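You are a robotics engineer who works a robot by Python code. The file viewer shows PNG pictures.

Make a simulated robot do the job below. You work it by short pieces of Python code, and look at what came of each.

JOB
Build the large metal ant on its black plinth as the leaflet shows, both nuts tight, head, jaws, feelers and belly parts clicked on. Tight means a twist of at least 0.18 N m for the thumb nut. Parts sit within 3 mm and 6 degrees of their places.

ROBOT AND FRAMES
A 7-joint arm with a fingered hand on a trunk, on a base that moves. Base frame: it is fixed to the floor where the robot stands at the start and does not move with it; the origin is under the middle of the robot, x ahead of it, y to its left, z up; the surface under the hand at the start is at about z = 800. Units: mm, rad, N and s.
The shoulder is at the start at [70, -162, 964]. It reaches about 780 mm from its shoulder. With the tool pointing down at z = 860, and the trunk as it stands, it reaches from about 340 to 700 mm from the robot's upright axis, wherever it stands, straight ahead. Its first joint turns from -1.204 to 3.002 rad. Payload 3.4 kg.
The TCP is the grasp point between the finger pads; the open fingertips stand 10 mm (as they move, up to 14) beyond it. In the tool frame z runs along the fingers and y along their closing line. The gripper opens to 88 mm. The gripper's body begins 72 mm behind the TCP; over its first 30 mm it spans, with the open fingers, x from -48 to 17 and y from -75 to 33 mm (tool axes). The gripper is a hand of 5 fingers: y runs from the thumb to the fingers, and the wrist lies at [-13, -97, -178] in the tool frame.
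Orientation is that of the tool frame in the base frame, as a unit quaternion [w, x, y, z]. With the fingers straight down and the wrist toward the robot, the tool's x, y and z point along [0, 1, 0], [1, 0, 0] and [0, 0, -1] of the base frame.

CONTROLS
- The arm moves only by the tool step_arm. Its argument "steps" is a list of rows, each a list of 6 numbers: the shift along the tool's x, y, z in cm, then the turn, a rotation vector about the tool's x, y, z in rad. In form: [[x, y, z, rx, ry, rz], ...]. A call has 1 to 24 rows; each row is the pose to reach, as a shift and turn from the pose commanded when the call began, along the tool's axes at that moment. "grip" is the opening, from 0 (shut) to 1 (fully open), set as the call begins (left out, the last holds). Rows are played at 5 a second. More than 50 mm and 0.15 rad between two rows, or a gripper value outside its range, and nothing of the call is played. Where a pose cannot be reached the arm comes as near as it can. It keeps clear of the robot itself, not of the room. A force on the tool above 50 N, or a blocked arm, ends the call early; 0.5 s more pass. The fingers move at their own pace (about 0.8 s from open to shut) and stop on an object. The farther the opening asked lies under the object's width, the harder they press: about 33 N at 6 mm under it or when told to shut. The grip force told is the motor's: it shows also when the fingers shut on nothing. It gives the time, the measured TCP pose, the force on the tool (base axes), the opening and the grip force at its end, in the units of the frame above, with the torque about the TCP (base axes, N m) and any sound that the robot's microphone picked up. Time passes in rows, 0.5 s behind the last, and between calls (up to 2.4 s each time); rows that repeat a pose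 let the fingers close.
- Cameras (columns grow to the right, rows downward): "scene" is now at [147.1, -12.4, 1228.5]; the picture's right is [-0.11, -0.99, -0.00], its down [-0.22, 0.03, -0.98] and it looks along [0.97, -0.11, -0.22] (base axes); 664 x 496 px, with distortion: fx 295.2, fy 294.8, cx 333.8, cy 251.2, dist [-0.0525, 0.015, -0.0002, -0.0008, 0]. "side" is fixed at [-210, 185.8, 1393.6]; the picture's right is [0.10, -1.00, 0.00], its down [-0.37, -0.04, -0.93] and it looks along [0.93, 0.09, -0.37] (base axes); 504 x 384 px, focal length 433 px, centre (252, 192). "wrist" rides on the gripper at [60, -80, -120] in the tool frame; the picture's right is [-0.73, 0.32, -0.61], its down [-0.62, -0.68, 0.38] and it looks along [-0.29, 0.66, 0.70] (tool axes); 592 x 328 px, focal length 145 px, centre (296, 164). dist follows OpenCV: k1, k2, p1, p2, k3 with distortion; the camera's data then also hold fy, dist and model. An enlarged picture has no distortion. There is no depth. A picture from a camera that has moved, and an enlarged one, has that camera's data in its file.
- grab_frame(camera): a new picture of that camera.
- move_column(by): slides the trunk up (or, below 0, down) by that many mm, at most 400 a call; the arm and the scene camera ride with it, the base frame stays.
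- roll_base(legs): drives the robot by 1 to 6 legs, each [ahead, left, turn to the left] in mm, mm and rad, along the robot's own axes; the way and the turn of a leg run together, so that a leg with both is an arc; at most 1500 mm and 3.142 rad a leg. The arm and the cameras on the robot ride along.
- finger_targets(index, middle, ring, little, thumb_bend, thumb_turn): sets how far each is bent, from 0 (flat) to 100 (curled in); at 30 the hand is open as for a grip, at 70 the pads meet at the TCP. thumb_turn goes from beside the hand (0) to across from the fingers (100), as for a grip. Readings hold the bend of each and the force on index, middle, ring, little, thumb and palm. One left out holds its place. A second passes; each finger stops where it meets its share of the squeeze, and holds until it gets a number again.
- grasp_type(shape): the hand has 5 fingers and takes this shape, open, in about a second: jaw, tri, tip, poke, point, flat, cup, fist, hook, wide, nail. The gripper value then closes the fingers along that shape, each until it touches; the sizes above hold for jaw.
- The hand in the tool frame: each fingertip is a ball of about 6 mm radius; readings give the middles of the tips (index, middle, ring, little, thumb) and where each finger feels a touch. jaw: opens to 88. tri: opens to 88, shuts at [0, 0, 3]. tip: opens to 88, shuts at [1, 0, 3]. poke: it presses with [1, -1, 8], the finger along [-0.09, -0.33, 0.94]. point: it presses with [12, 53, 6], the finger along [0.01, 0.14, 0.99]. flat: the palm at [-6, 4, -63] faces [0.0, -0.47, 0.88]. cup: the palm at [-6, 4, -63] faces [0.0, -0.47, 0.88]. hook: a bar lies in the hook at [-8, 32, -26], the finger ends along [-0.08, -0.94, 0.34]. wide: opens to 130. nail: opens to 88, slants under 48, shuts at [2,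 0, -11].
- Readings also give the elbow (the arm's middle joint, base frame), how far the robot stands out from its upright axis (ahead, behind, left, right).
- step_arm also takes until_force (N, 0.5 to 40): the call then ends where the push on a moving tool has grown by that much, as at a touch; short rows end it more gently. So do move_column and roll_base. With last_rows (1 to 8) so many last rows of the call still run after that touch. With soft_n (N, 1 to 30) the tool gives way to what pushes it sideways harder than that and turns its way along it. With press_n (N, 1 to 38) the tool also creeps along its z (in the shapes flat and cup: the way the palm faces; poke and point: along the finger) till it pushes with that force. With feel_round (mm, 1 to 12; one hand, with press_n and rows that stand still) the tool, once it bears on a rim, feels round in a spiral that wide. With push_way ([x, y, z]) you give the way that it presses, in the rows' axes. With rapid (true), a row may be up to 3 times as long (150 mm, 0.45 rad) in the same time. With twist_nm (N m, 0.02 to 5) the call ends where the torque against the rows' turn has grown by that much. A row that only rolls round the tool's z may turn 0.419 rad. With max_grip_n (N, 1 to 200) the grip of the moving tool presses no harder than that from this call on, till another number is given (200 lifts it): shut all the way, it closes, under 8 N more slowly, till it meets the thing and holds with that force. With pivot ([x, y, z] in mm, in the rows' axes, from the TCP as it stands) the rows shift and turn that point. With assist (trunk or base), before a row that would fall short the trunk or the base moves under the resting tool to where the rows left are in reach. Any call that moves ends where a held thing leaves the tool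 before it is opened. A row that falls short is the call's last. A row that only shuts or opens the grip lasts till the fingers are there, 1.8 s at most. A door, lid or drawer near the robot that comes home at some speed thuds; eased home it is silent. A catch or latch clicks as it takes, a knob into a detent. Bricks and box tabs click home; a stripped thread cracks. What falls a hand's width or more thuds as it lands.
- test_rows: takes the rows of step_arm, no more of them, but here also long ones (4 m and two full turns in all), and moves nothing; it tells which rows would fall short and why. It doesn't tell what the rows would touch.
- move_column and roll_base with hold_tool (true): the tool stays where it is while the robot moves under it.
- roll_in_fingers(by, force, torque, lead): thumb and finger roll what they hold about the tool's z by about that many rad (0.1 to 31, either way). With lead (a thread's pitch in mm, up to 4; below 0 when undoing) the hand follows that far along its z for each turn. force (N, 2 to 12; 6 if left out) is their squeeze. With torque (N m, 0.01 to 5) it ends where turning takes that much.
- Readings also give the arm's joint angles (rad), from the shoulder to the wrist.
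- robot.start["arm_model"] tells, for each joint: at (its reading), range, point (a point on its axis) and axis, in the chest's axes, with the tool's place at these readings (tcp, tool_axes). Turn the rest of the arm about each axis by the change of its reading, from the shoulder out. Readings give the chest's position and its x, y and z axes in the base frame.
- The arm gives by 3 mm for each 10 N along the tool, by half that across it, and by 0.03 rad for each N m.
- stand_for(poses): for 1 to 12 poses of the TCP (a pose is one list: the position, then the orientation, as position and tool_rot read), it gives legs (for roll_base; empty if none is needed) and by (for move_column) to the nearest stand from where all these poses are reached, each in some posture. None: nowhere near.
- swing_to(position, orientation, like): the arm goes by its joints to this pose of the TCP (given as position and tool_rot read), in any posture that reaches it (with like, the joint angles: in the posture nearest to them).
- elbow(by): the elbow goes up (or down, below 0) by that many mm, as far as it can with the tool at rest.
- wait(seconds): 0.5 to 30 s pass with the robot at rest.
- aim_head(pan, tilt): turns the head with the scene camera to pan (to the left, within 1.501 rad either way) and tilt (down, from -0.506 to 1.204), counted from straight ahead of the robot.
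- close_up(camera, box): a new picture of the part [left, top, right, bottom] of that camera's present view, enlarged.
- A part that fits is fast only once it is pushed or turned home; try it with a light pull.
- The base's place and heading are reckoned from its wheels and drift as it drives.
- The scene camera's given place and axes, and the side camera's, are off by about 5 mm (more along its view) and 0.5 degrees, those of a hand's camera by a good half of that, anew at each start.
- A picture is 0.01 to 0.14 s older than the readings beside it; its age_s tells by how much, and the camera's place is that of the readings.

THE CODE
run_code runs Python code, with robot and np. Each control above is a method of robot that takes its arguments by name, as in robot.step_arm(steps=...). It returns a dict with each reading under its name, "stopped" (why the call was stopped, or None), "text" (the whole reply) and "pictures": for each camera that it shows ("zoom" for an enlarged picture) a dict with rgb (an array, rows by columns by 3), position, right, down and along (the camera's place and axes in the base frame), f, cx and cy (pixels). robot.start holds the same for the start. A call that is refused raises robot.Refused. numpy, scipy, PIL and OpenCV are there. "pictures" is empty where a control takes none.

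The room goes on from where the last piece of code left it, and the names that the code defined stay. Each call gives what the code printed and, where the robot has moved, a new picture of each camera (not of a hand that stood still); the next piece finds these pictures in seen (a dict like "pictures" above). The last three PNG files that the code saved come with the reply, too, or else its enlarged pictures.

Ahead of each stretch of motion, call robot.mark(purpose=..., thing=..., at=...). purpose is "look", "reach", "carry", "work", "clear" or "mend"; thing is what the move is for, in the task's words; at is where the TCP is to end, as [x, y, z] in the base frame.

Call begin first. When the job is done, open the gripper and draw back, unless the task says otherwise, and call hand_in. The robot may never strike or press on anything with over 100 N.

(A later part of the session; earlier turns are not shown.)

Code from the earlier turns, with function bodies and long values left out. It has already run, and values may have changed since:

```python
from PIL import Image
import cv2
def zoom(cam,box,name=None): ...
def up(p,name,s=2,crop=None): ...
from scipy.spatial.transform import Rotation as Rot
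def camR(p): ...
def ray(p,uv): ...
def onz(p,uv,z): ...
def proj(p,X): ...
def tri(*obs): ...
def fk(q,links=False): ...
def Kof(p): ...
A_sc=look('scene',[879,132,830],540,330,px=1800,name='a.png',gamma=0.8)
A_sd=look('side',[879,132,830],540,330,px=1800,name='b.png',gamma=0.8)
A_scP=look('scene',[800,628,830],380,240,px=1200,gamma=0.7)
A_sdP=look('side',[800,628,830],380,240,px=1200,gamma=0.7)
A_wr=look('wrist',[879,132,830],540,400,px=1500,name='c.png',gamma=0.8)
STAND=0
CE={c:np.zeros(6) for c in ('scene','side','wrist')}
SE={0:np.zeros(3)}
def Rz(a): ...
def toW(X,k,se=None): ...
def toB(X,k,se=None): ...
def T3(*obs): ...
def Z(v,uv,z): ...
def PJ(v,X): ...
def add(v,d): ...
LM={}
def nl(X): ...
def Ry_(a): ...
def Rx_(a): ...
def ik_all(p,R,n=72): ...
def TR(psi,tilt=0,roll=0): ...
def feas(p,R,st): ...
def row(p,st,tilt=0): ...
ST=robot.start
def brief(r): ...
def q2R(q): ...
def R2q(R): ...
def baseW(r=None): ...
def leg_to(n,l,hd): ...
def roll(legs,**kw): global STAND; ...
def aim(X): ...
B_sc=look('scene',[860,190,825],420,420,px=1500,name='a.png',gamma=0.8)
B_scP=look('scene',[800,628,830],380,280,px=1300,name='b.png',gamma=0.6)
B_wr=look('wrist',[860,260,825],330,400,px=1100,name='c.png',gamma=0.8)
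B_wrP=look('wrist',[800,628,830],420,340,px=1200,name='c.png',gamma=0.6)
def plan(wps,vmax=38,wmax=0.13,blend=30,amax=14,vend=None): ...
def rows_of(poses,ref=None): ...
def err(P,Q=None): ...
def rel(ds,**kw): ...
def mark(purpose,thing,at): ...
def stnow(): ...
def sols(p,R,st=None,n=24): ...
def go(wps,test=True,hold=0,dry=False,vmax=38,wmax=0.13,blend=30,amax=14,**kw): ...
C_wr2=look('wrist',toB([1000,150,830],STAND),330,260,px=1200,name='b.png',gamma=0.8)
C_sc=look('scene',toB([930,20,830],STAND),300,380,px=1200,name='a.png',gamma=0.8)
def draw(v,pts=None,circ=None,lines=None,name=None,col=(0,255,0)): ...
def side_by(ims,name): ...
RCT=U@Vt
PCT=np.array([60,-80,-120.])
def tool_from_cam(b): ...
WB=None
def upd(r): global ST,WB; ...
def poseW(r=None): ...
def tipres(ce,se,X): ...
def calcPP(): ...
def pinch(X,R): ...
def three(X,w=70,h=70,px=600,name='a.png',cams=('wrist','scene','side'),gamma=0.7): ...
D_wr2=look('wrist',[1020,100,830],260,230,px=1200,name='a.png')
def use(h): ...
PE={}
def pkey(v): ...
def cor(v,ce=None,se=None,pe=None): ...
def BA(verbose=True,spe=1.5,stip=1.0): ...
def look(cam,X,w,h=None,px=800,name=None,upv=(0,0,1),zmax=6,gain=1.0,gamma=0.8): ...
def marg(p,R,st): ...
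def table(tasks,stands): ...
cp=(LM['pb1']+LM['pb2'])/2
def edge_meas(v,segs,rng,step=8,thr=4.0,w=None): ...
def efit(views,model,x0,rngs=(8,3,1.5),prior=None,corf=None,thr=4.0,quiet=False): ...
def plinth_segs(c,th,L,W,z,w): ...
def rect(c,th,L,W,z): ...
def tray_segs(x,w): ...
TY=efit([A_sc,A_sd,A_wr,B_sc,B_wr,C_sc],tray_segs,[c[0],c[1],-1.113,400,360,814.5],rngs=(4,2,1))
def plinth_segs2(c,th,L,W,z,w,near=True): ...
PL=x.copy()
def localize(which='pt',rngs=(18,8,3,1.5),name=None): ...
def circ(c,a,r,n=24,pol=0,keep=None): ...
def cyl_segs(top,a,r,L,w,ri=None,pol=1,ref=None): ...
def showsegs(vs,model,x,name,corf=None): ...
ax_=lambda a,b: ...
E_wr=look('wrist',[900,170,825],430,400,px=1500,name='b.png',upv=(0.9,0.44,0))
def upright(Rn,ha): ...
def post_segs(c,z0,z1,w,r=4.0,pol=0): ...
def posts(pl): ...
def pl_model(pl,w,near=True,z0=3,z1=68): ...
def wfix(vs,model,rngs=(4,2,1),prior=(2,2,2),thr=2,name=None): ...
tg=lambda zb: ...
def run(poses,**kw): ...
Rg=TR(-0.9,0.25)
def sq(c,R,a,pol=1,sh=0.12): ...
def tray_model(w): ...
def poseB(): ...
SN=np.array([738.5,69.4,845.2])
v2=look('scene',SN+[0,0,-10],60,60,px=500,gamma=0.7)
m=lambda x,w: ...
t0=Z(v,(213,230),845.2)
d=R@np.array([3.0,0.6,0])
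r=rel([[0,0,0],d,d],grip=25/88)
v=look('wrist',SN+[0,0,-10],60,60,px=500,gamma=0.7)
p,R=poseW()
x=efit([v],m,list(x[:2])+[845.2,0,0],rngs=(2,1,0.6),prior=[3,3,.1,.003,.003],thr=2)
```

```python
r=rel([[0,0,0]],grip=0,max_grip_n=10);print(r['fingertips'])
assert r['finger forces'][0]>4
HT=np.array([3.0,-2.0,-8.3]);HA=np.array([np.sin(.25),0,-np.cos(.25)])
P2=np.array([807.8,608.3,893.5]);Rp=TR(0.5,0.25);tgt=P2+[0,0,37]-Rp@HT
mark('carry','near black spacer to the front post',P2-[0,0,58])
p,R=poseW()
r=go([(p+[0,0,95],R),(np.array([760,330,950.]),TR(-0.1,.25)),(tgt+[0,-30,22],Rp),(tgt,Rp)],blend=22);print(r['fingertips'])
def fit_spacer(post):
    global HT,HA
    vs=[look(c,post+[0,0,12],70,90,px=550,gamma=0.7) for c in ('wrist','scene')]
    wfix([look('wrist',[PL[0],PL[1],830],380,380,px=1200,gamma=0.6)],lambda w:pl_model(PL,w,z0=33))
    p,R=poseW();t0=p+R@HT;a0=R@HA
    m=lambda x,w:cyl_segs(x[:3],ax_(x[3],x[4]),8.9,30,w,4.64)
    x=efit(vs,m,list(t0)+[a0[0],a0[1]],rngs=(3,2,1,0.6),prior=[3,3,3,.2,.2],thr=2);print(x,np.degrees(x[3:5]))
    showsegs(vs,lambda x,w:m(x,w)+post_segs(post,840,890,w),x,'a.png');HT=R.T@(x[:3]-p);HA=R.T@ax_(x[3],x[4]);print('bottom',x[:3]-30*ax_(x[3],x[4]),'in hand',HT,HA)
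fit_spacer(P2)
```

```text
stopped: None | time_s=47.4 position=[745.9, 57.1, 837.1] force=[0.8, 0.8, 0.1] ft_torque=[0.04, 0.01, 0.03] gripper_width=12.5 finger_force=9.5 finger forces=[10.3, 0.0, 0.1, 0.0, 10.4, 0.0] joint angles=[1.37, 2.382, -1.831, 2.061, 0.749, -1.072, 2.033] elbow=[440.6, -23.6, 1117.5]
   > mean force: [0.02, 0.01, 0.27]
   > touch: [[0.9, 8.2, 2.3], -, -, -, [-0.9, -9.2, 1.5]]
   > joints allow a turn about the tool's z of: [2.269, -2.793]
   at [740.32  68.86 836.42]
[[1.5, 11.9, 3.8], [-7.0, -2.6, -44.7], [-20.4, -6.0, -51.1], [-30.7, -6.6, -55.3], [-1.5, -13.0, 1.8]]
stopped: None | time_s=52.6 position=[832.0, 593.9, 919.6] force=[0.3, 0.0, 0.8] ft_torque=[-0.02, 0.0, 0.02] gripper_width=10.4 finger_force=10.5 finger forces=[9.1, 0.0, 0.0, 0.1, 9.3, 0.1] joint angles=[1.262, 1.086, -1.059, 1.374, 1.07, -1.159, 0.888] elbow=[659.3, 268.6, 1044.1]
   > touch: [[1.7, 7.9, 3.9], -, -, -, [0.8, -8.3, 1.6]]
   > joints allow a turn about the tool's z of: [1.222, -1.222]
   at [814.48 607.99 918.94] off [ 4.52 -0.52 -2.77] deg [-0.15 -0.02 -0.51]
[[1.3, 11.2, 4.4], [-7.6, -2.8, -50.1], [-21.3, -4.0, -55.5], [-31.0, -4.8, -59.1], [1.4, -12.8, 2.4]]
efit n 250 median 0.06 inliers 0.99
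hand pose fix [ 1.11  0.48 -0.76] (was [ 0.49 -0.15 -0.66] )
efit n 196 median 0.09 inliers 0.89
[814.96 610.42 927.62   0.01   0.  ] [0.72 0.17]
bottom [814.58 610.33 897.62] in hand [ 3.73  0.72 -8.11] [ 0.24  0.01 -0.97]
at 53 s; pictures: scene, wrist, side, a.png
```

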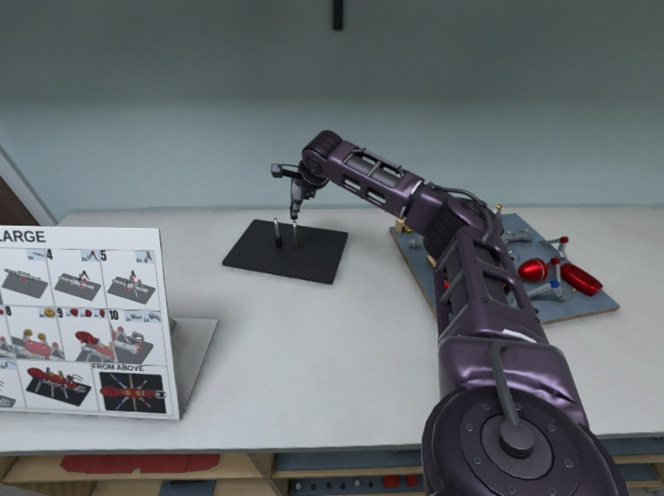

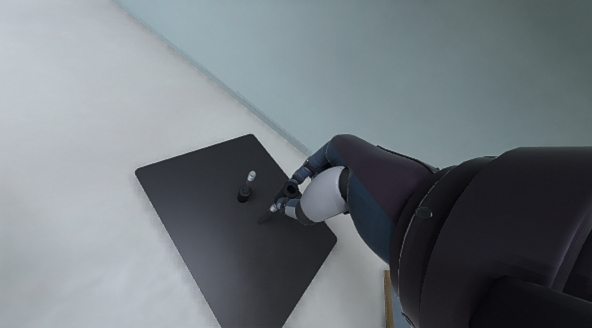

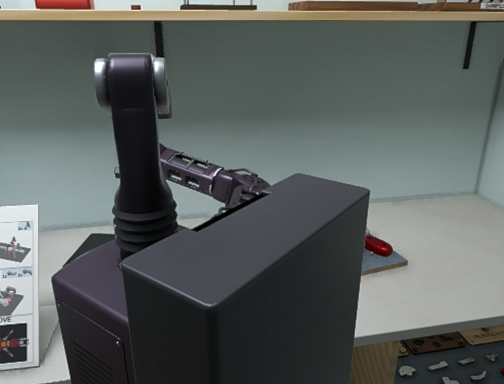

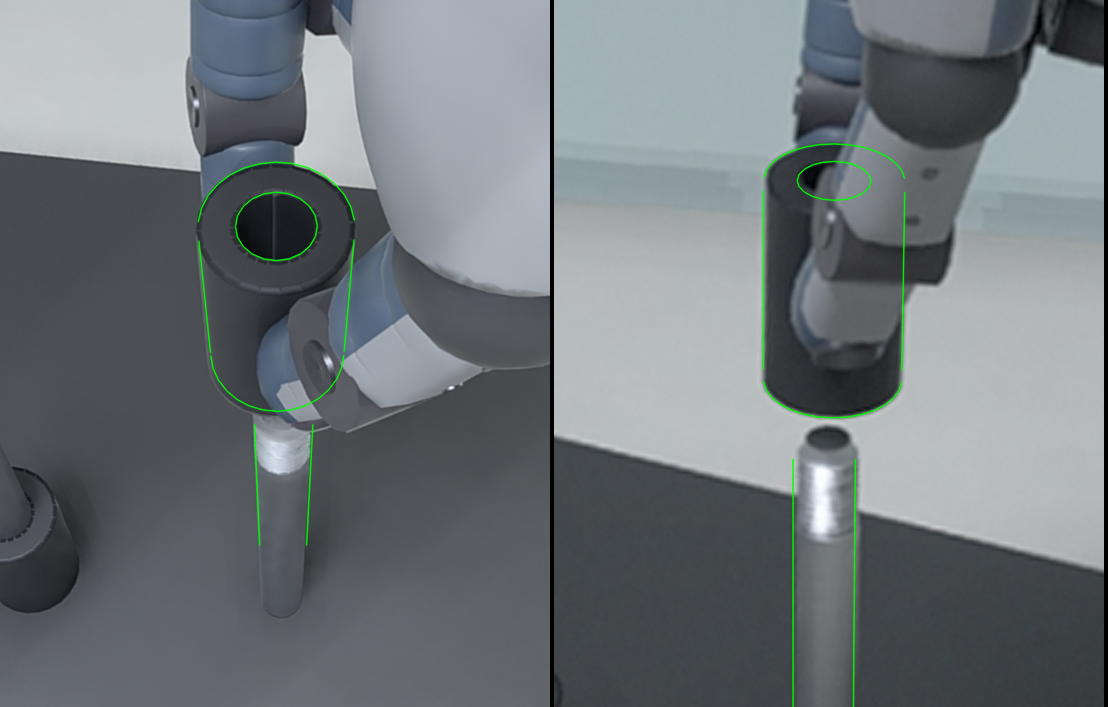

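```python
vs=[look(c,P2+[0,0,12],70,90,px=550,gamma=0.7) for c in ('wrist','scene')]
p,R=poseW();t0=p+R@HT
m=lambda x,w:cyl_segs(x[:3],ax_(x[3],x[4]),8.9,30,w,4.64,pol=0)
x=efit(vs,m,list(t0)+[0.045,0.01],rngs=(0.8,0.5),prior=[3,3,3,.2,.2],thr=1.5);print(x,np.degrees(x[3:5]))
showsegs(vs,m,x,'a.png');HT=R.T@(x[:3]-p);HA=R.T@ax_(x[3],x[4]);print('bottom',x[:3]-30*ax_(x[3],x[4]),'in hand',HT,HA)
```

```text
efit n 191 median 0.10 inliers 0.93
[814.96 610.42 927.58   0.01   0.  ] [0.52 0.17]
bottom [814.69 610.33 897.58] in hand [ 3.73  0.73 -8.08] [ 0.24  0.01 -0.97]
at 53 s; pictures: a.png
```

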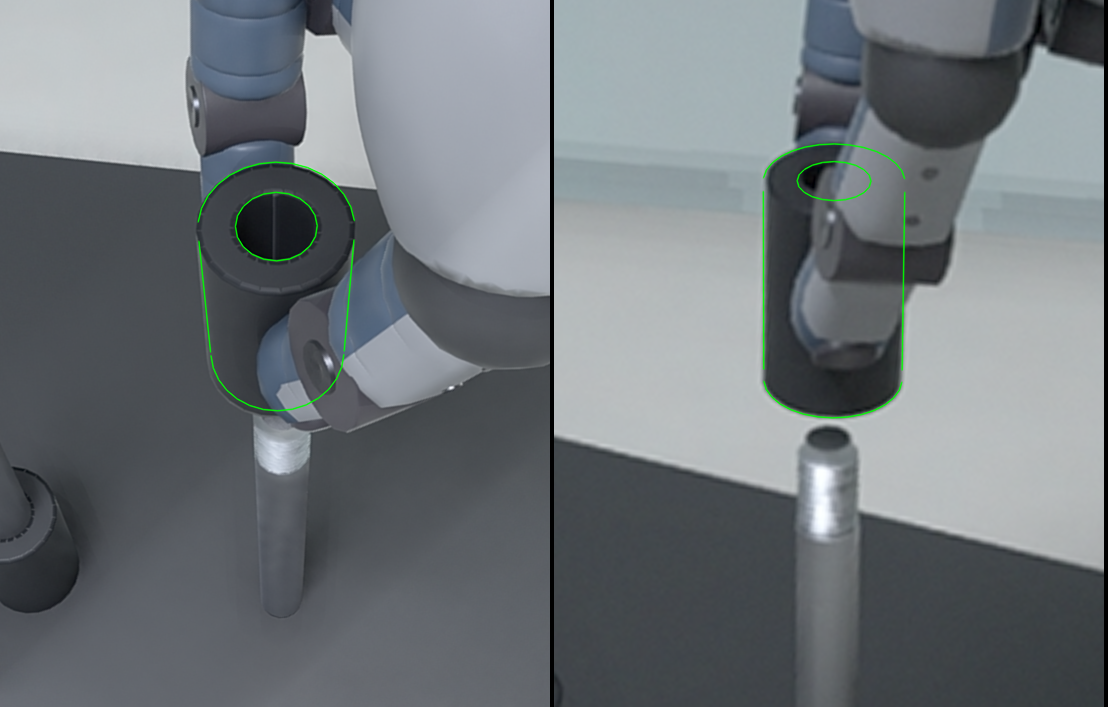

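```python
d=np.array([-5.9,-1.8,0])
r=rel([d*0.7,d,d-[0,0,1.5]]+[d-[0,0,z] for z in (4,8,14,24,38,52,66,78,85)],until_force=6)
v=look('scene',cp+[0,0,40],130,130,px=500,name='a.png',gamma=0.6)
```

```text
stopped: stopped in row 8: the force on the tool changed by as much as was asked; the commanded pose now lies on the row's line, as far along as the tool got | time_s=55.1 position=[829.0, 590.8, 900.5] force=[-0.8, -1.2, 0.3] ft_torque=[0.01, -0.01, 0.0] gripper_width=10.9 finger_force=10.3 finger forces=[9.4, 0.0, 0.0, 0.0, 9.5, 0.1] joint angles=[1.206, 1.101, -1.059, 1.408, 1.049, -1.119, 0.925] elbow=[657.9, 262.1, 1037.1]
   > touch: [[1.4, 7.7, 4.5], -, -, -, [1.7, -8.6, 2.0]]
   > joints allow a turn about the tool's z of: [1.396, -1.396]
   > stopped in row 8: the force on the tool changed by as much as was asked; the commanded pose now lies on the row's line, as far along as the tool got
   at [810.66 604.38 898.67]
at 55 s; pictures: scene, wrist, side, a.png
```

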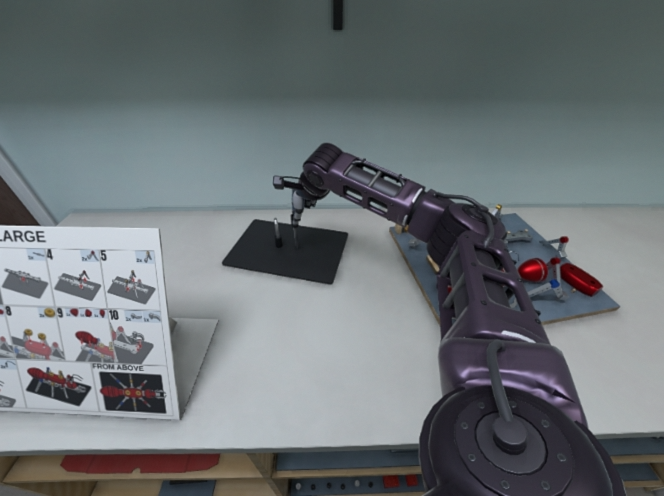

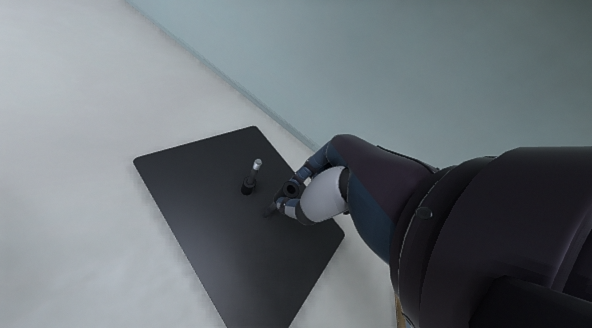

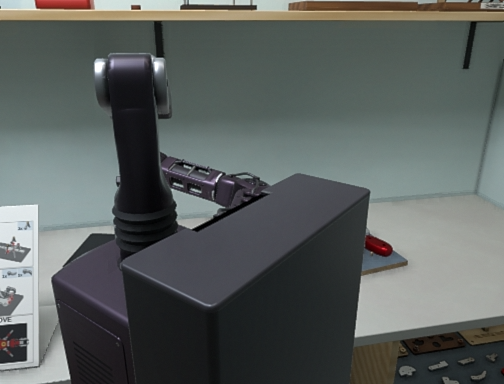

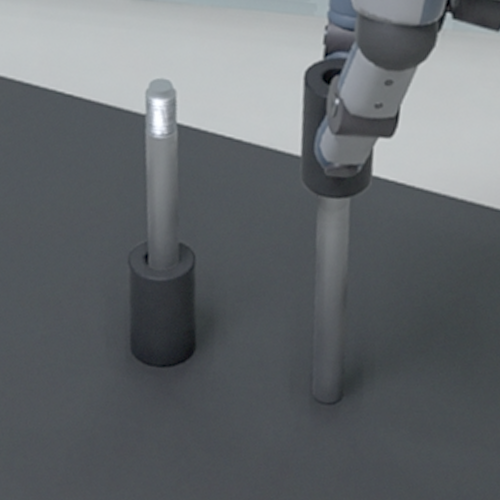

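```python
r=rel([[-0.4,-0.2,-z] for z in (3,10,20,32,44,56,63,66)],until_force=8)
if not r['stopped']:
    mark('clear','near black spacer',poseW()[0]+[0,0,90])
    r=rel([[0,0,0],[0,0,0],[0,0,8],[0,0,28],[0,0,55],[0,0,80],[0,0,95]],grip=34/88)
v=look('scene',cp+[0,0,40],130,130,px=500,name='a.png',gamma=0.6)
```

```text
stopped: None | time_s=58.3 position=[826.2, 590.4, 832.1] force=[1.6, 0.0, 0.2] ft_torque=[0.04, -0.02, 0.0] gripper_width=8.8 finger_force=10.5 finger forces=[10.3, 0.0, 0.1, 0.0, 9.0, 0.0] joint angles=[1.065, 1.08, -1.079, 1.379, 0.983, -0.963, 0.976] elbow=[651.5, 260.1, 1012.7]
   > touch: [[0.5, 8.7, 3.9], -, -, -, [-0.5, -8.5, 2.3]]
   > joints allow a turn about the tool's z of: [1.396, -1.222]
   at [807.96 605.99 830.64]
stopped: None | time_s=61.0 position=[824.3, 589.6, 927.2] force=[-0.7, 0.3, 0.6] ft_torque=[0.01, -0.04, 0.0] gripper_width=35.3 finger_force=0.1 finger forces=[0.0, 0.1, 0.0, 0.0, 0.0, 0.0] joint angles=[1.234, 1.1, -1.005, 1.428, 1.052, -1.201, 0.908] elbow=[657.4, 262.2, 1041.3]
   > joints allow a turn about the tool's z of: [1.222, -1.396]
   at [806.51 603.94 925.62]
at 61 s; pictures: scene, wrist, side, a.png
```

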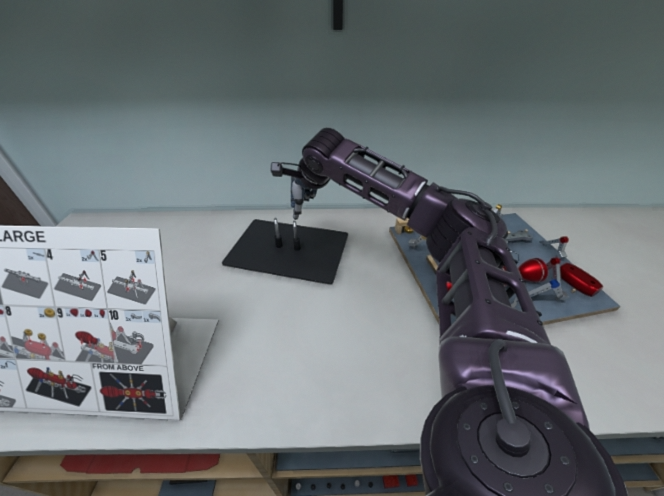

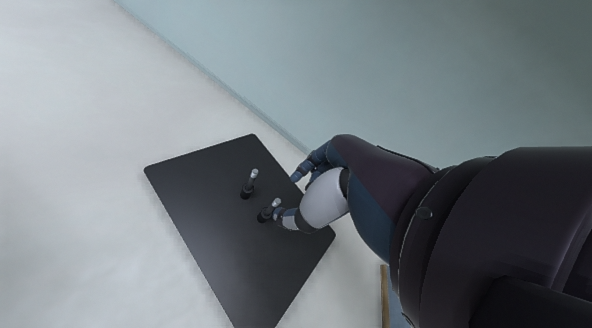

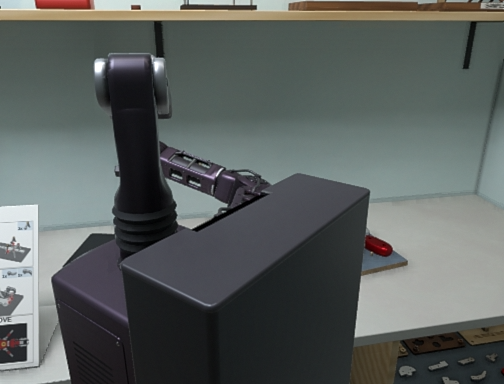

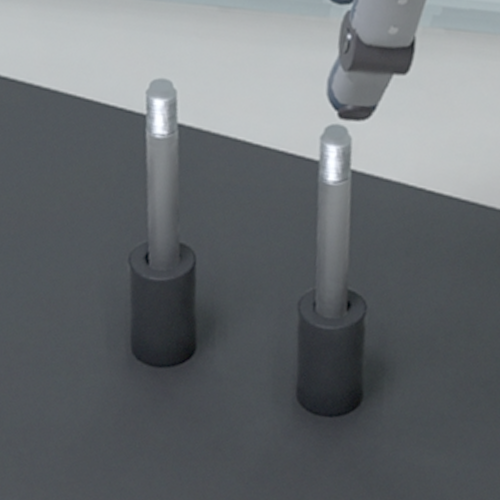

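```python
BA(verbose=False);print({c:(np.degrees(CE[c][:3]),CE[c][3:]) for c in CE},SE)
TY=efit([A_sc,A_sd,A_wr,B_sc,B_wr,C_sc],tray_segs,TY,rngs=(2,1));print(TY)
PL=efit([A_scP,A_sdP,B_scP,B_wrP],lambda x,w:pl_model(x,w),PL,rngs=(2,1.2,1),thr=1.5);print(PL)
def pose6(x): return np.array(x[:3]),Rot.from_euler('ZYX',x[3:6]).as_matrix()
def ortho(v,o,R,xr,yr,s=5,z=0):
    xs=np.arange(xr[0],xr[1],1/s);ys=np.arange(yr[1],yr[0],-1/s);X,Y=np.meshgrid(xs,ys)
    P=o+np.stack([X,Y,np.full_like(X,z)],-1).reshape(-1,3)@R.T;uv=PJ(v,P).reshape(X.shape+(2,)).astype(np.float32)
    im=cv2.remap(v['rgb'],uv[...,0],uv[...,1],cv2.INTER_CUBIC)
    for x in np.arange(np.ceil(xr[0]/10)*10,xr[1],10):
        u=int((x-xr[0])*s);cv2.line(im,(u,0),(u,8),(255,255,0),1);cv2.putText(im,'%d'%x,(u-10,20),0,0.36,(255,255,0),1)
    for y in np.arange(np.ceil(yr[0]/10)*10,yr[1],10):
        u=int((yr[1]-y)*s);cv2.line(im,(0,u),(8,u),(255,255,0),1);cv2.putText(im,'%d'%y,(10,u+4),0,0.36,(255,255,0),1)
    return im
SPH=dict(hb1=(-116.8,0),hb2=(-84,0),hb3=(-56,0),hH=(75,0),hJL=(112,14),hJR=(112,-14),hLF=(30,22.5),hLM=(0,22.5),hLR=(-30,22.5),hRF=(30,-22.5),hRM=(0,-22.5),hRR=(-30,-22.5),sp1=(-24,0),sp2=(24,0))
ks=list(SPH);A=np.array([list(SPH[k])+[0] for k in ks]);B=np.array([LM[k] for k in ks])
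Rs=Rot.align_vectors(B-B.mean(0),A-A.mean(0))[0];os_=B.mean(0)-Rs.apply(A.mean(0));SP=np.concatenate([os_,Rs.as_euler('ZYX')]);print(SP,np.degrees(SP[3:]))
print({k:np.round(Rs.inv().apply(LM[k]-os_),1).tolist() for k in ks})
Image.fromarray(np.vstack([ortho(v,*pose6(SP),(-135,135),(-42,42),6) for v in (E_wr,D_wr2)])).save('a.png')
```

```text
{'scene': (array([-0.14,  0.03, -0.29]), array([ 0.52, -3.6 ,  1.51])), 'side': (array([ 0.24, -0.08, -0.04]), array([ 1.39, -1.96, -0.94])), 'wrist': (array([-0.05, -0.15,  0.27]), array([ 3.72, -2.45,  0.39]))} {0: array([0., 0., 0.]), 1: array([-12.4 ,  15.  ,   0.02]), 2: array([-12.21,  14.72,   0.02])}
efit n 1279 median 0.06 inliers 0.95
[883.94 133.04  -1.11 399.84 359.76 815.91]
efit n 1074 median 0.09 inliers 0.88
[805.86 631.07  -1.52 279.3  194.05 808.83]
[957.32 137.4  830.13  -1.11   0.    -0.2 ] [-63.57   0.   -11.55]
{'hb1': [-117.3, -0.0, -0.1], 'hb2': [-84.3, -0.1, 0.0], 'hb3': [-56.3, -0.0, -0.0], 'hH': [75.7, -0.0, -0.0], 'hJL': [112.8, 14.0, -0.0], 'hJR': [112.9, -14.1, 0.0], 'hLF': [30.0, 22.2, -0.0], 'hLM': [-0.3, 22.2, 0.0], 'hLR': [-30.2, 22.3, -0.1], 'hRF': [29.9, -22.0, -0.1], 'hRM': [-0.2, -22.0, -0.0], 'hRR': [-30.2, -22.2, 0.1], 'sp1': [-24.2, -0.1, 0.1], 'sp2': [23.8, 0.0, 0.2]}
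at 61 s; pictures: a.png
```

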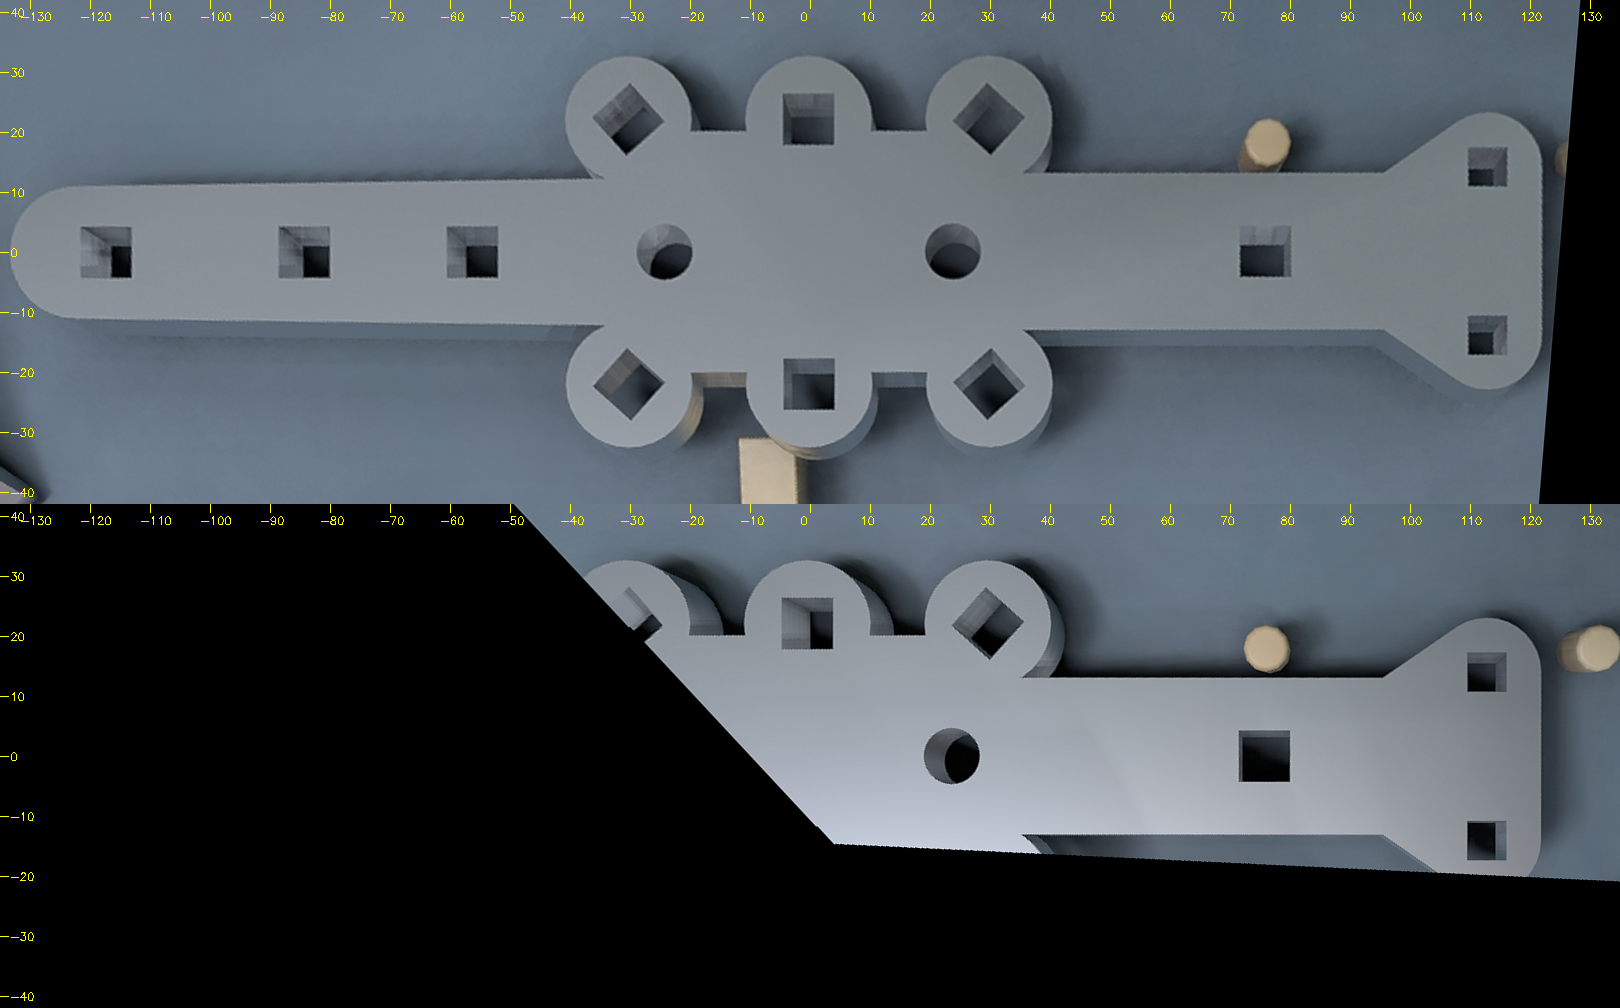

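```python
SPH=dict(hb1=(-117.2,0),hb2=(-84.2,0),hb3=(-56.2,0),hH=(75.8,0),hJL=(113,14),hJR=(113,-14),hLF=(30,22.1),hLM=(0,22.1),hLR=(-30,22.1),hRF=(30,-22.1),hRM=(0,-22.1),hRR=(-30,-22.1),sp1=(-24,0),sp2=(24,0))
HANG=dict(hLF=48,hLM=90,hLR=132,hRF=-48,hRM=-90,hRR=-132)
def spine_segs(x,skip=(),outline=True):
    o,R=pose6(x);out=[];f=lambda a,b:o+R@[a,b,0]
    for k,(a,b) in SPH.items():
        if k in skip: continue
        if k[0]=='h': out+=sq(f(a,b),R@Rz(np.radians(HANG.get(k,0))),6.6 if 'J' in k else 8.55,pol=0)
        else: out+=circ(f(a,b),R[:,2],4.6,12)
    if outline:
        for s in (1,-1):
            for a,b in [((-120,11),(-38,12.2)),((38,13),(94,13)),((97,13.9),(107,21.1))]: out.append((f(a[0],s*a[1]),f(b[0],s*b[1]),0))
            for cx,t0,t1 in [(-30,0.1,3.7),(0,0.1,3.0),(30,-0.6,3.0)]:
                P=[f(cx+10.5*np.cos(t),s*(22.1+10.5*np.sin(t))) for t in np.linspace(t0,t1,11)];out+=[(P[i],P[i+1],0) for i in range(10)]
        out.append((f(122,-13),f(122,13),0))
        P=[f(-122+11*np.cos(t),11*np.sin(t)) for t in np.linspace(1.6,4.7,11)];out+=[(P[i],P[i+1],0) for i in range(10)]
    return out
SP=efit([E_wr,D_wr2,C_wr2,B_sc,C_sc],lambda x,w:spine_segs(x),SP,rngs=(0.8,0.6));print(SP,np.degrees(SP[3:]))
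so,sR=pose6(SP);GS=so+sR@[15,0,-4.3];RgS=TR(SP[3]+np.pi/2,0,0.07)@Ry_(0.35)
cP=np.array([PL[0],PL[1],PL[5]]);RpS=TR(PL[2]+np.pi/2,0,-0.13)@Ry_(0.35);uP=Rz(PL[2])[:,0]
tasks=[('pick',GS,RgS),('pickHi',GS+[0,0,90],RgS),('plHi',cP+uP*15+[0,0,105],RpS),('plLo',cP+uP*15+[0,0,38],RpS)]
table(tasks,[(246,l,hd,1083) for l in (20,60,100,140) for hd in (0.9,1.05,1.2)])
```

```text
efit n 1409 median 0.07 inliers 0.99
[957.28 137.62 830.27  -1.11  -0.    -0.2 ] [-63.55  -0.01 -11.21]
                                pick    pickHi      plHi      plLo
(246, 20, 0.9, 1083)       0.44/ 528 0.27/ 521        --        --
(246, 20, 1.05, 1083)             -- 0.33/ 518 0.41/ 550 0.50/ 556
(246, 20, 1.2, 1083)       0.40/ 528 0.44/ 520 0.37/ 527 0.44/ 534
(246, 60, 0.9, 1083)       0.40/ 543 0.25/ 536 0.46/ 548 0.51/ 555
(246, 60, 1.05, 1083)      0.01/ 542 0.28/ 534 0.40/ 524 0.48/ 531
(246, 60, 1.2, 1083)       0.36/ 546 0.41/ 538 0.36/ 502 0.43/ 509
(246, 100, 0.9, 1083)      0.38/ 560 0.25/ 553 0.44/ 524 0.48/ 530
(246, 100, 1.05, 1083)     0.33/ 560 0.22/ 553 0.40/ 500 0.42/ 508
(246, 100, 1.2, 1083)      0.24/ 566 0.32/ 559 0.34/ 480 0.40/ 487
(246, 140, 0.9, 1083)             -- 0.18/ 572 0.42/ 501 0.48/ 508
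(246, 140, 1.05, 1083)            --        -- 0.37/ 479 0.43/ 486
(246, 140, 1.2, 1083)             --        -- 0.33/ 459 0.40/ 467
at 61 s; pictures: none, as the robot has not moved
```

```python
mark('reach','spine plate',GS)
roll([leg_to(245,45,0.98)]);vs=localize('pt',rngs=(10,4,1.5))
PPs=np.array([0.3,-1.5,2.8]);tg=lambda X,R,pp=None:(np.array(X,float)-R@(PPs if pp is None else pp),R)
wp=[tg(GS+[-25,50,95],RgS),tg(GS+[0,0,62],RgS),tg(GS+[0,0,24],RgS)]
r=go(wp,grip=61/88,blend=20);print(r['fingertips'])
J_wr=look('wrist',GS+[0,0,5],260,200,px=1200)
wfix([J_wr],lambda w:spine_segs(SP)+tray_model(w),rngs=(3,1.5,0.8))
p,R=poseW();tips=np.array(ST['fingertips'])@R.T+p;print('tips in spine frame',(tips[[0,4]]-[0,0,24]-so)@sR)
draw(J_wr,circ=[(t,6) for t in tips[[0,4]]],lines=[np.array(s[:2]) for s in spine_segs(SP)],name='a.png');
```

```text
stopped: None | time_s=62.9 position=[884.5, 371.1, 927.5] force=[0.1, 0.3, 0.5] ft_torque=[0.0, -0.01, 0.0] gripper_width=35.3 finger_force=0.0 finger forces=[0.0, 0.0, 0.0, 0.0, 0.0, 0.0] joint angles=[1.234, 1.1, -1.004, 1.428, 1.054, -1.201, 0.906] elbow=[703.7, 54.2, 1040.5]
stand 3 [240.42  48.58   0.  ] 0.982787673311588
efit n 269 median 0.06 inliers 0.80
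stand 3 change [-0.76  1.56] 0.06166940400559253 base [240.2   49.57   0.  ] 0.9838640074592282
stopped: None | time_s=66.2 position=[970.3, 104.5, 853.8] force=[0.3, -0.2, 0.2] ft_torque=[-0.03, -0.01, -0.01] gripper_width=59.3 finger_force=0.1 finger forces=[0.0, 0.0, 0.1, 0.0, 0.1, 0.0] joint angles=[0.834, 1.494, -0.976, 0.93, 2.018, -0.881, -0.115] elbow=[670.7, -60.9, 1060.7]
   > joints allow a turn about the tool's z of: [1.047, -0.349]
   at [963.36 124.08 852.7 ] off [-1.91  0.63  0.24] deg [-0.25 -0.12  0.13]
[[0.7, 35.7, 2.5], [-8.1, -3.0, -39.6], [-20.8, -6.6, -47.0], [-29.5, -7.5, -52.0], [-1.0, -37.2, 1.4]]
efit n 399 median 0.06 inliers 0.97
hand pose fix [ 0.04 -0.12 -0.63] (was [-0.03  0.24 -1.1 ] )
tips in spine frame [[ 13.61  35.23   1.17]
 [ 15.72 -37.15  -7.51]]
at 66 s; pictures: scene, wrist, side, a.png
```

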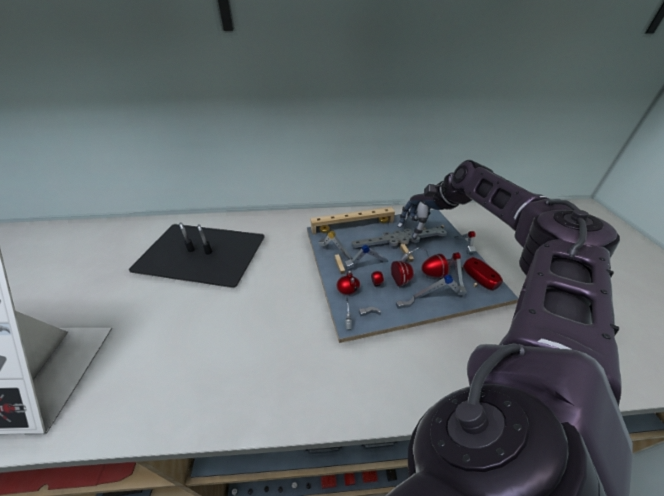

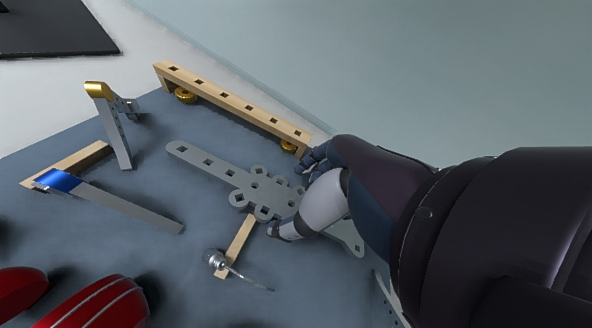

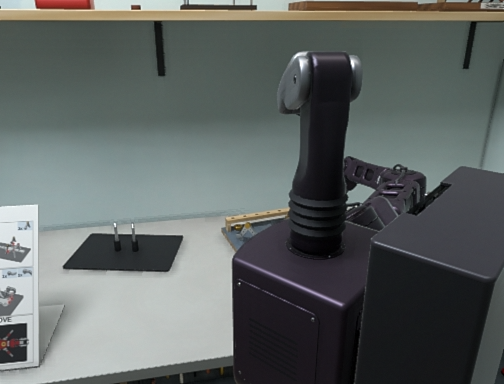

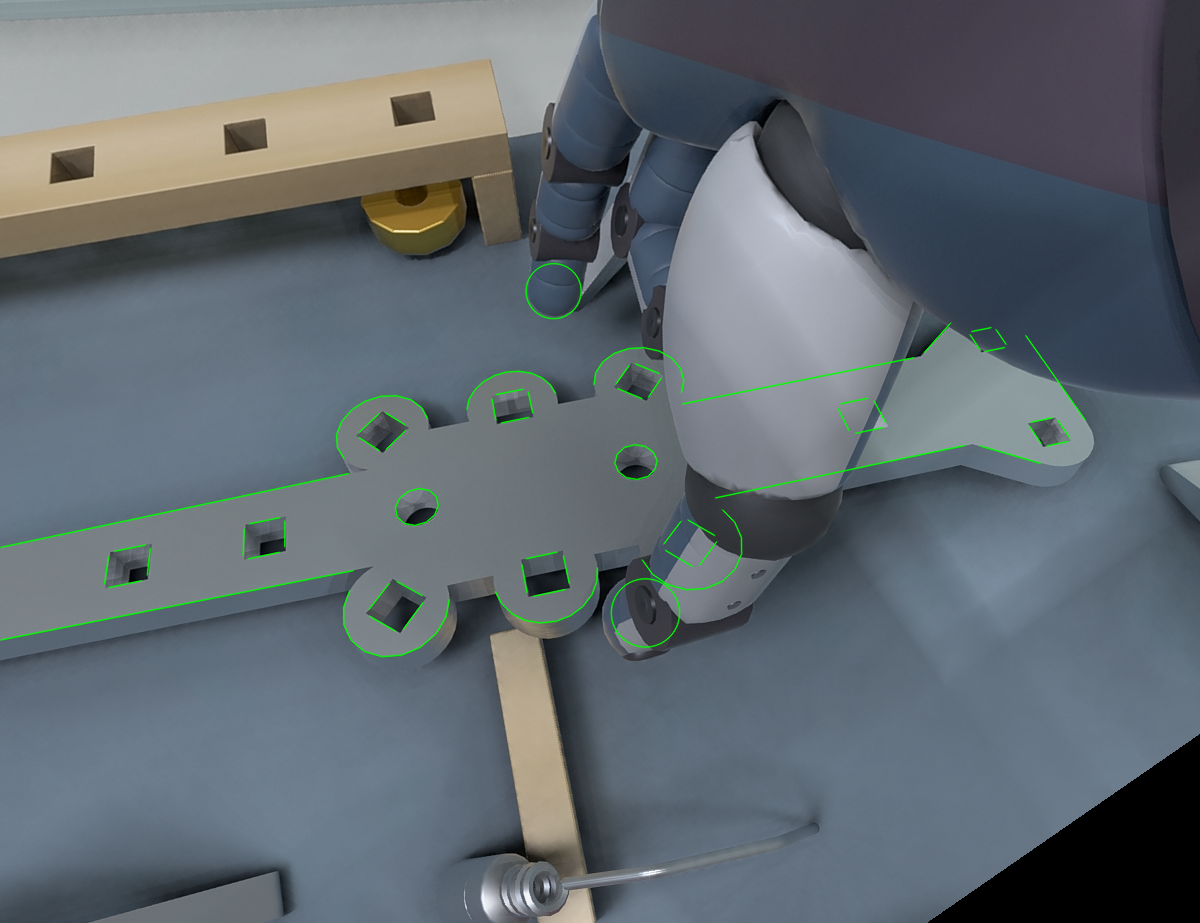

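```python
RgS=TR(SP[3]+np.pi/2,0,0.115)@Ry_(0.35);mid=np.mean(np.array(ST['fingertips'])[[0,4]],0)
G=so+sR@[15,0.6,-3.7]
r=run([tg(G+[0,0,z],RgS,mid) for z in (19,13,8,4,1.5,0)],until_force=3)
p,R=poseW();tips=np.array(ST['fingertips'])@R.T+p;print('tips in spine frame',(tips[[0,4]]-so)@sR)
r=rel([[0,0,0]],grip=0,max_grip_n=20);print(r['fingertips'])
K_wr=look('wrist',GS+[0,0,5],200,150,px=1000);K_sc=look('scene',GS,200,130,px=800)
wfix([K_wr],tray_model,rngs=(3,1.5,0.8),prior=(1,1,1))
x=efit([K_wr,K_sc],lambda x,w:spine_segs(x),SP,rngs=(3,1.5,0.8));print(x[:3]-SP[:3],np.degrees(x[3:]-SP[3:]))
p,R=poseW();tips=np.array(ST['fingertips'])@R.T+p;o2,R2=pose6(x);print('tips in spine frame',(tips[[0,4]]-o2)@R2)
side_by([K_wr['rgb'],K_sc['rgb']],'a.png')
```

```text
stopped: None | time_s=67.8 position=[974.2, 106.7, 829.6] force=[-0.2, 0.8, -0.3] ft_torque=[0.01, 0.01, -0.01] gripper_width=59.3 finger_force=0.0 finger forces=[0.1, 0.0, 0.0, 0.1, 0.0, 0.0] joint angles=[0.84, 1.405, -0.958, 0.791, 2.011, -0.934, -0.178] elbow=[674.6, -43.6, 1042.6]
   > joints allow a turn about the tool's z of: [1.222, -0.175]
   at [967.21 126.14 827.87] off [ 2.28  2.05 -0.44] deg [ 0.42 -0.02  0.01]
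tips in spine frame [[ 13.15  39.92  -0.71]
 [ 15.19 -32.75  -6.4 ]]
stopped: None | time_s=69.1 position=[974.1, 106.5, 830.1] force=[-1.2, 0.3, 0.8] ft_torque=[0.0, -0.03, -0.04] gripper_width=37.3 finger_force=3.6 finger forces=[1.7, 0.0, 0.1, 0.1, 2.9, 0.1] joint angles=[0.84, 1.407, -0.958, 0.792, 2.011, -0.932, -0.176] elbow=[674.6, -43.6, 1042.6]
   > mean force: [-0.35, 0.04, 0.43]
   > touch: [[2.4, 18.9, 3.5], -, -, -, [0.4, -27.0, 0.9]]
   > joints allow a turn about the tool's z of: [1.222, -0.175]
   at [967.11 125.9  828.33]
[[-0.3, 22.4, 4.0], [-8.1, -3.0, -39.6], [-20.8, -6.6, -47.0], [-29.5, -7.5, -52.0], [0.9, -29.0, 3.1]]
efit n 23 median 0.05 inliers 1.00
hand pose fix [ 0.33 -0.42 -1.54] (was [-0.03 -0.04 -1.77] )
efit n 609 median 0.10 inliers 0.95
[ 1.08  0.55 -0.61] [ 0.13 -0.16 -0.09]
tips in spine frame [[ 14.31  25.33  -2.54]
 [ 13.42 -25.99  -5.69]]
at 69 s; pictures: scene, wrist, side, a.png
```

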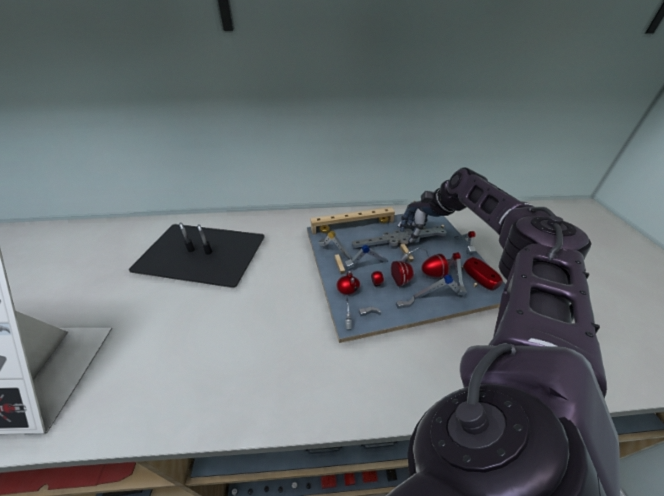

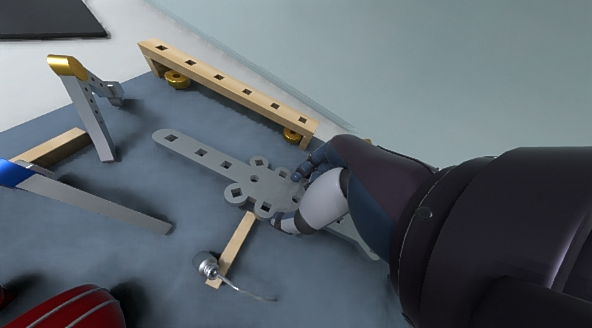

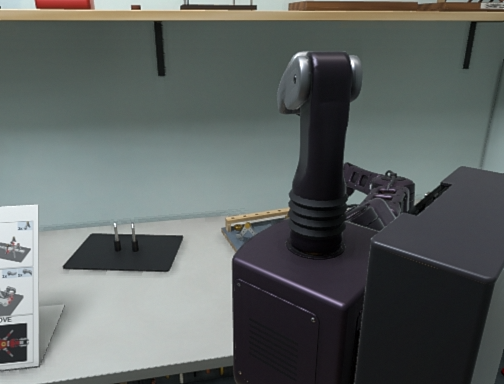

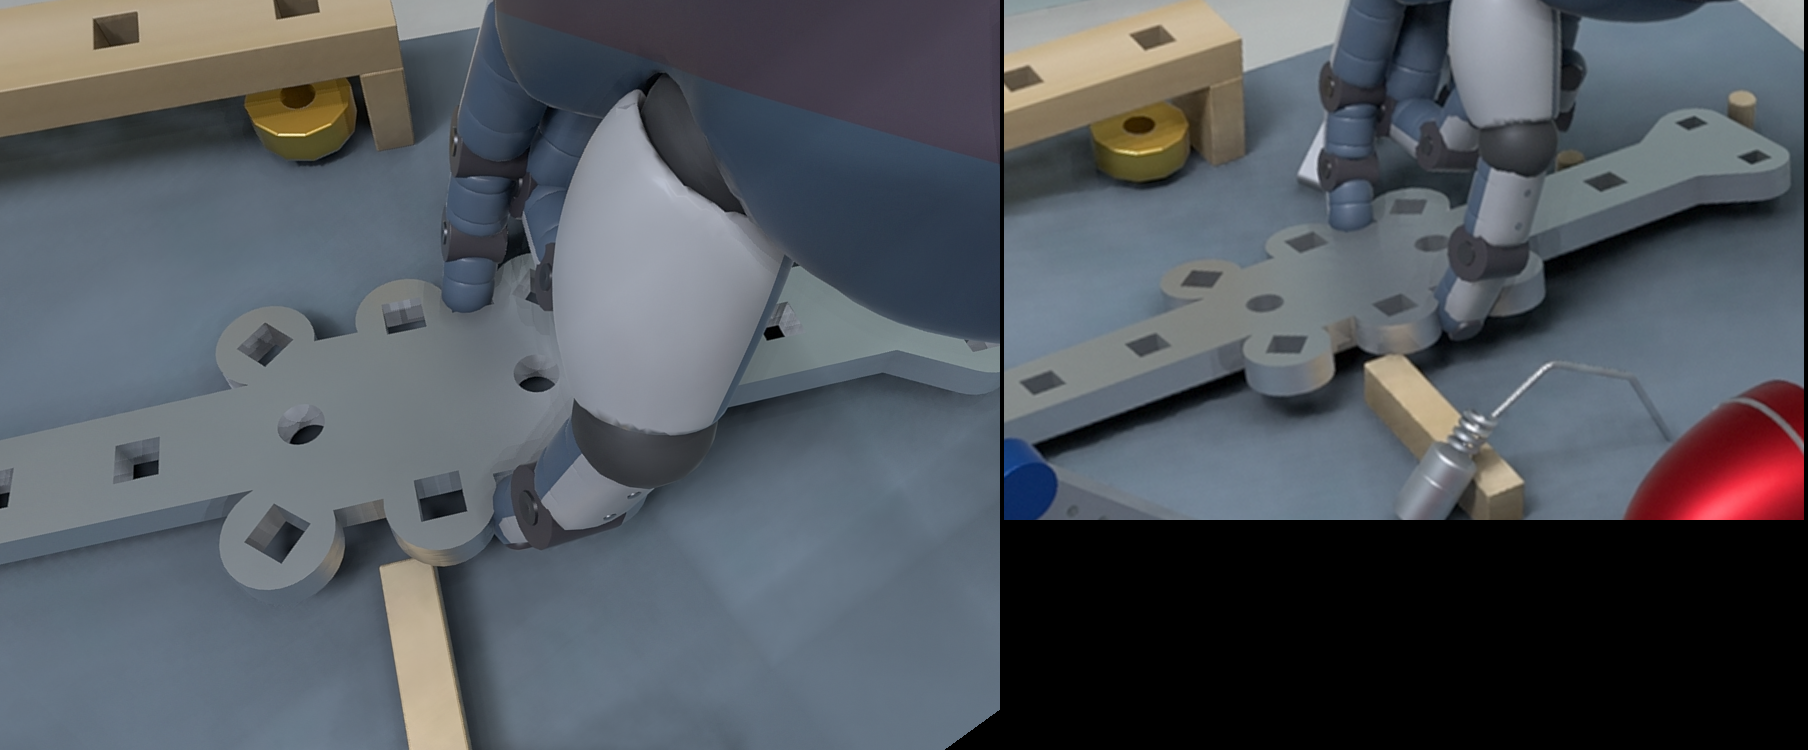

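```python
r=rel([[0,0,0]]*3,grip=0,max_grip_n=20);print(r['fingertips'],r['bend'])
```

```text
stopped: None | time_s=70.2 position=[973.7, 106.6, 829.9] force=[0.4, -0.6, 0.0] ft_torque=[-0.02, 0.08, 0.0] gripper_width=29.9 finger_force=19.9 finger forces=[20.1, 0.0, 0.1, 0.0, 21.4, 0.0] joint angles=[0.841, 1.407, -0.96, 0.796, 2.005, -0.934, -0.168] elbow=[676.2, -42.3, 1045.0]
   > mean force: [-0.66, -0.77, 0.4]
   > touch: [[-0.6, 16.8, 2.4], -, -, -, [-0.2, -24.1, 1.4]]
   > joints allow a turn about the tool's z of: [1.222, -0.175]
   at [966.72 126.03 828.17]
[[-1.2, 19.2, 2.4], [-7.3, -3.0, -46.8], [-20.9, -6.4, -52.7], [-29.9, -5.4, -57.2], [-0.2, -26.5, 2.8]] [58.0, 99.0, 100.0, 100.0, 55.0, 100.0]
at 70 s; pictures: scene, wrist, side
```

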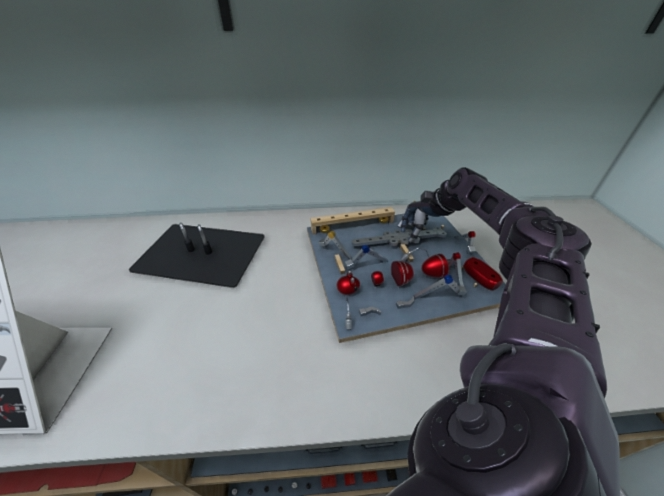

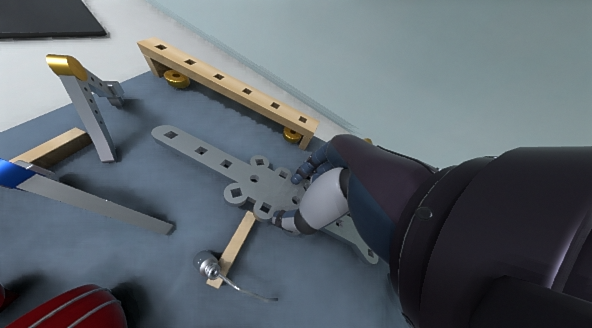

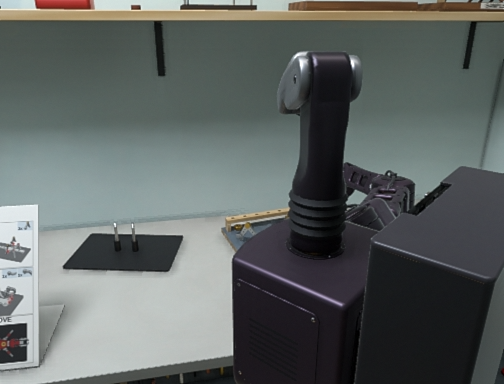

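```python
mark('carry','spine plate to the posts',cP+uP*15+[0,0,36])
r=rel([[0,0,z] for z in (2,6,13,22,30)]);print(r['fingertips'])
def spine_fit(x0,rngs=(4,2,1),name='a.png',prior=(5,5,5,.1,.1,.1),show=True):
    o=np.array(x0[:3]);vw=look('wrist',o,280,200,px=1100);vs=look('scene',o,300,170,px=1000)
    x=efit([vw,vs],lambda x,w:spine_segs(x),x0,rngs=rngs,prior=prior)
    if show: showsegs([vw,vs],lambda x,w:spine_segs(x),x,name)
    p,R=poseW();o2,R2=pose6(x);tips=np.array(ST['fingertips'])@R.T+p
    print('spine',x[:3],np.degrees(x[3:]),'tips in spine frame',((tips[[0,4]]-o2)@R2).round(1).tolist())
    return x,(R.T@(o2-p),R.T@R2)
x0=x.copy();x0[:3]+=[0,0,30];x,HS=spine_fit(x0,rngs=(8,4,2,1))
```

```text
stopped: None | time_s=71.6 position=[974.1, 106.0, 860.1] force=[0.4, -0.2, -1.3] ft_torque=[-0.02, -0.01, 0.03] gripper_width=29.4 finger_force=19.7 finger forces=[19.2, 0.0, 0.0, 0.0, 20.9, 0.1] joint angles=[0.906, 1.44, -0.939, 0.838, 1.932, -0.998, -0.108] elbow=[677.4, -49.3, 1057.5]
   > touch: [[0.5, 17.2, 3.1], -, -, -, [-0.3, -23.6, 2.0]]
   > joints allow a turn about the tool's z of: [1.047, -0.349]
   at [967.16 125.   858.61]
[[-0.7, 19.6, 3.7], [-6.9, -2.2, -48.7], [-20.7, -5.8, -55.7], [-30.9, -5.2, -58.7], [-0.2, -26.5, 2.8]]
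efit n 655 median 0.09 inliers 0.92
spine [957.06 137.25 859.94] [-63.57  -2.86  -9.88] tips in spine frame [[14.5, 23.7, -3.9], [14.6, -22.4, -5.7]]
at 72 s; pictures: scene, wrist, side, a.png
```

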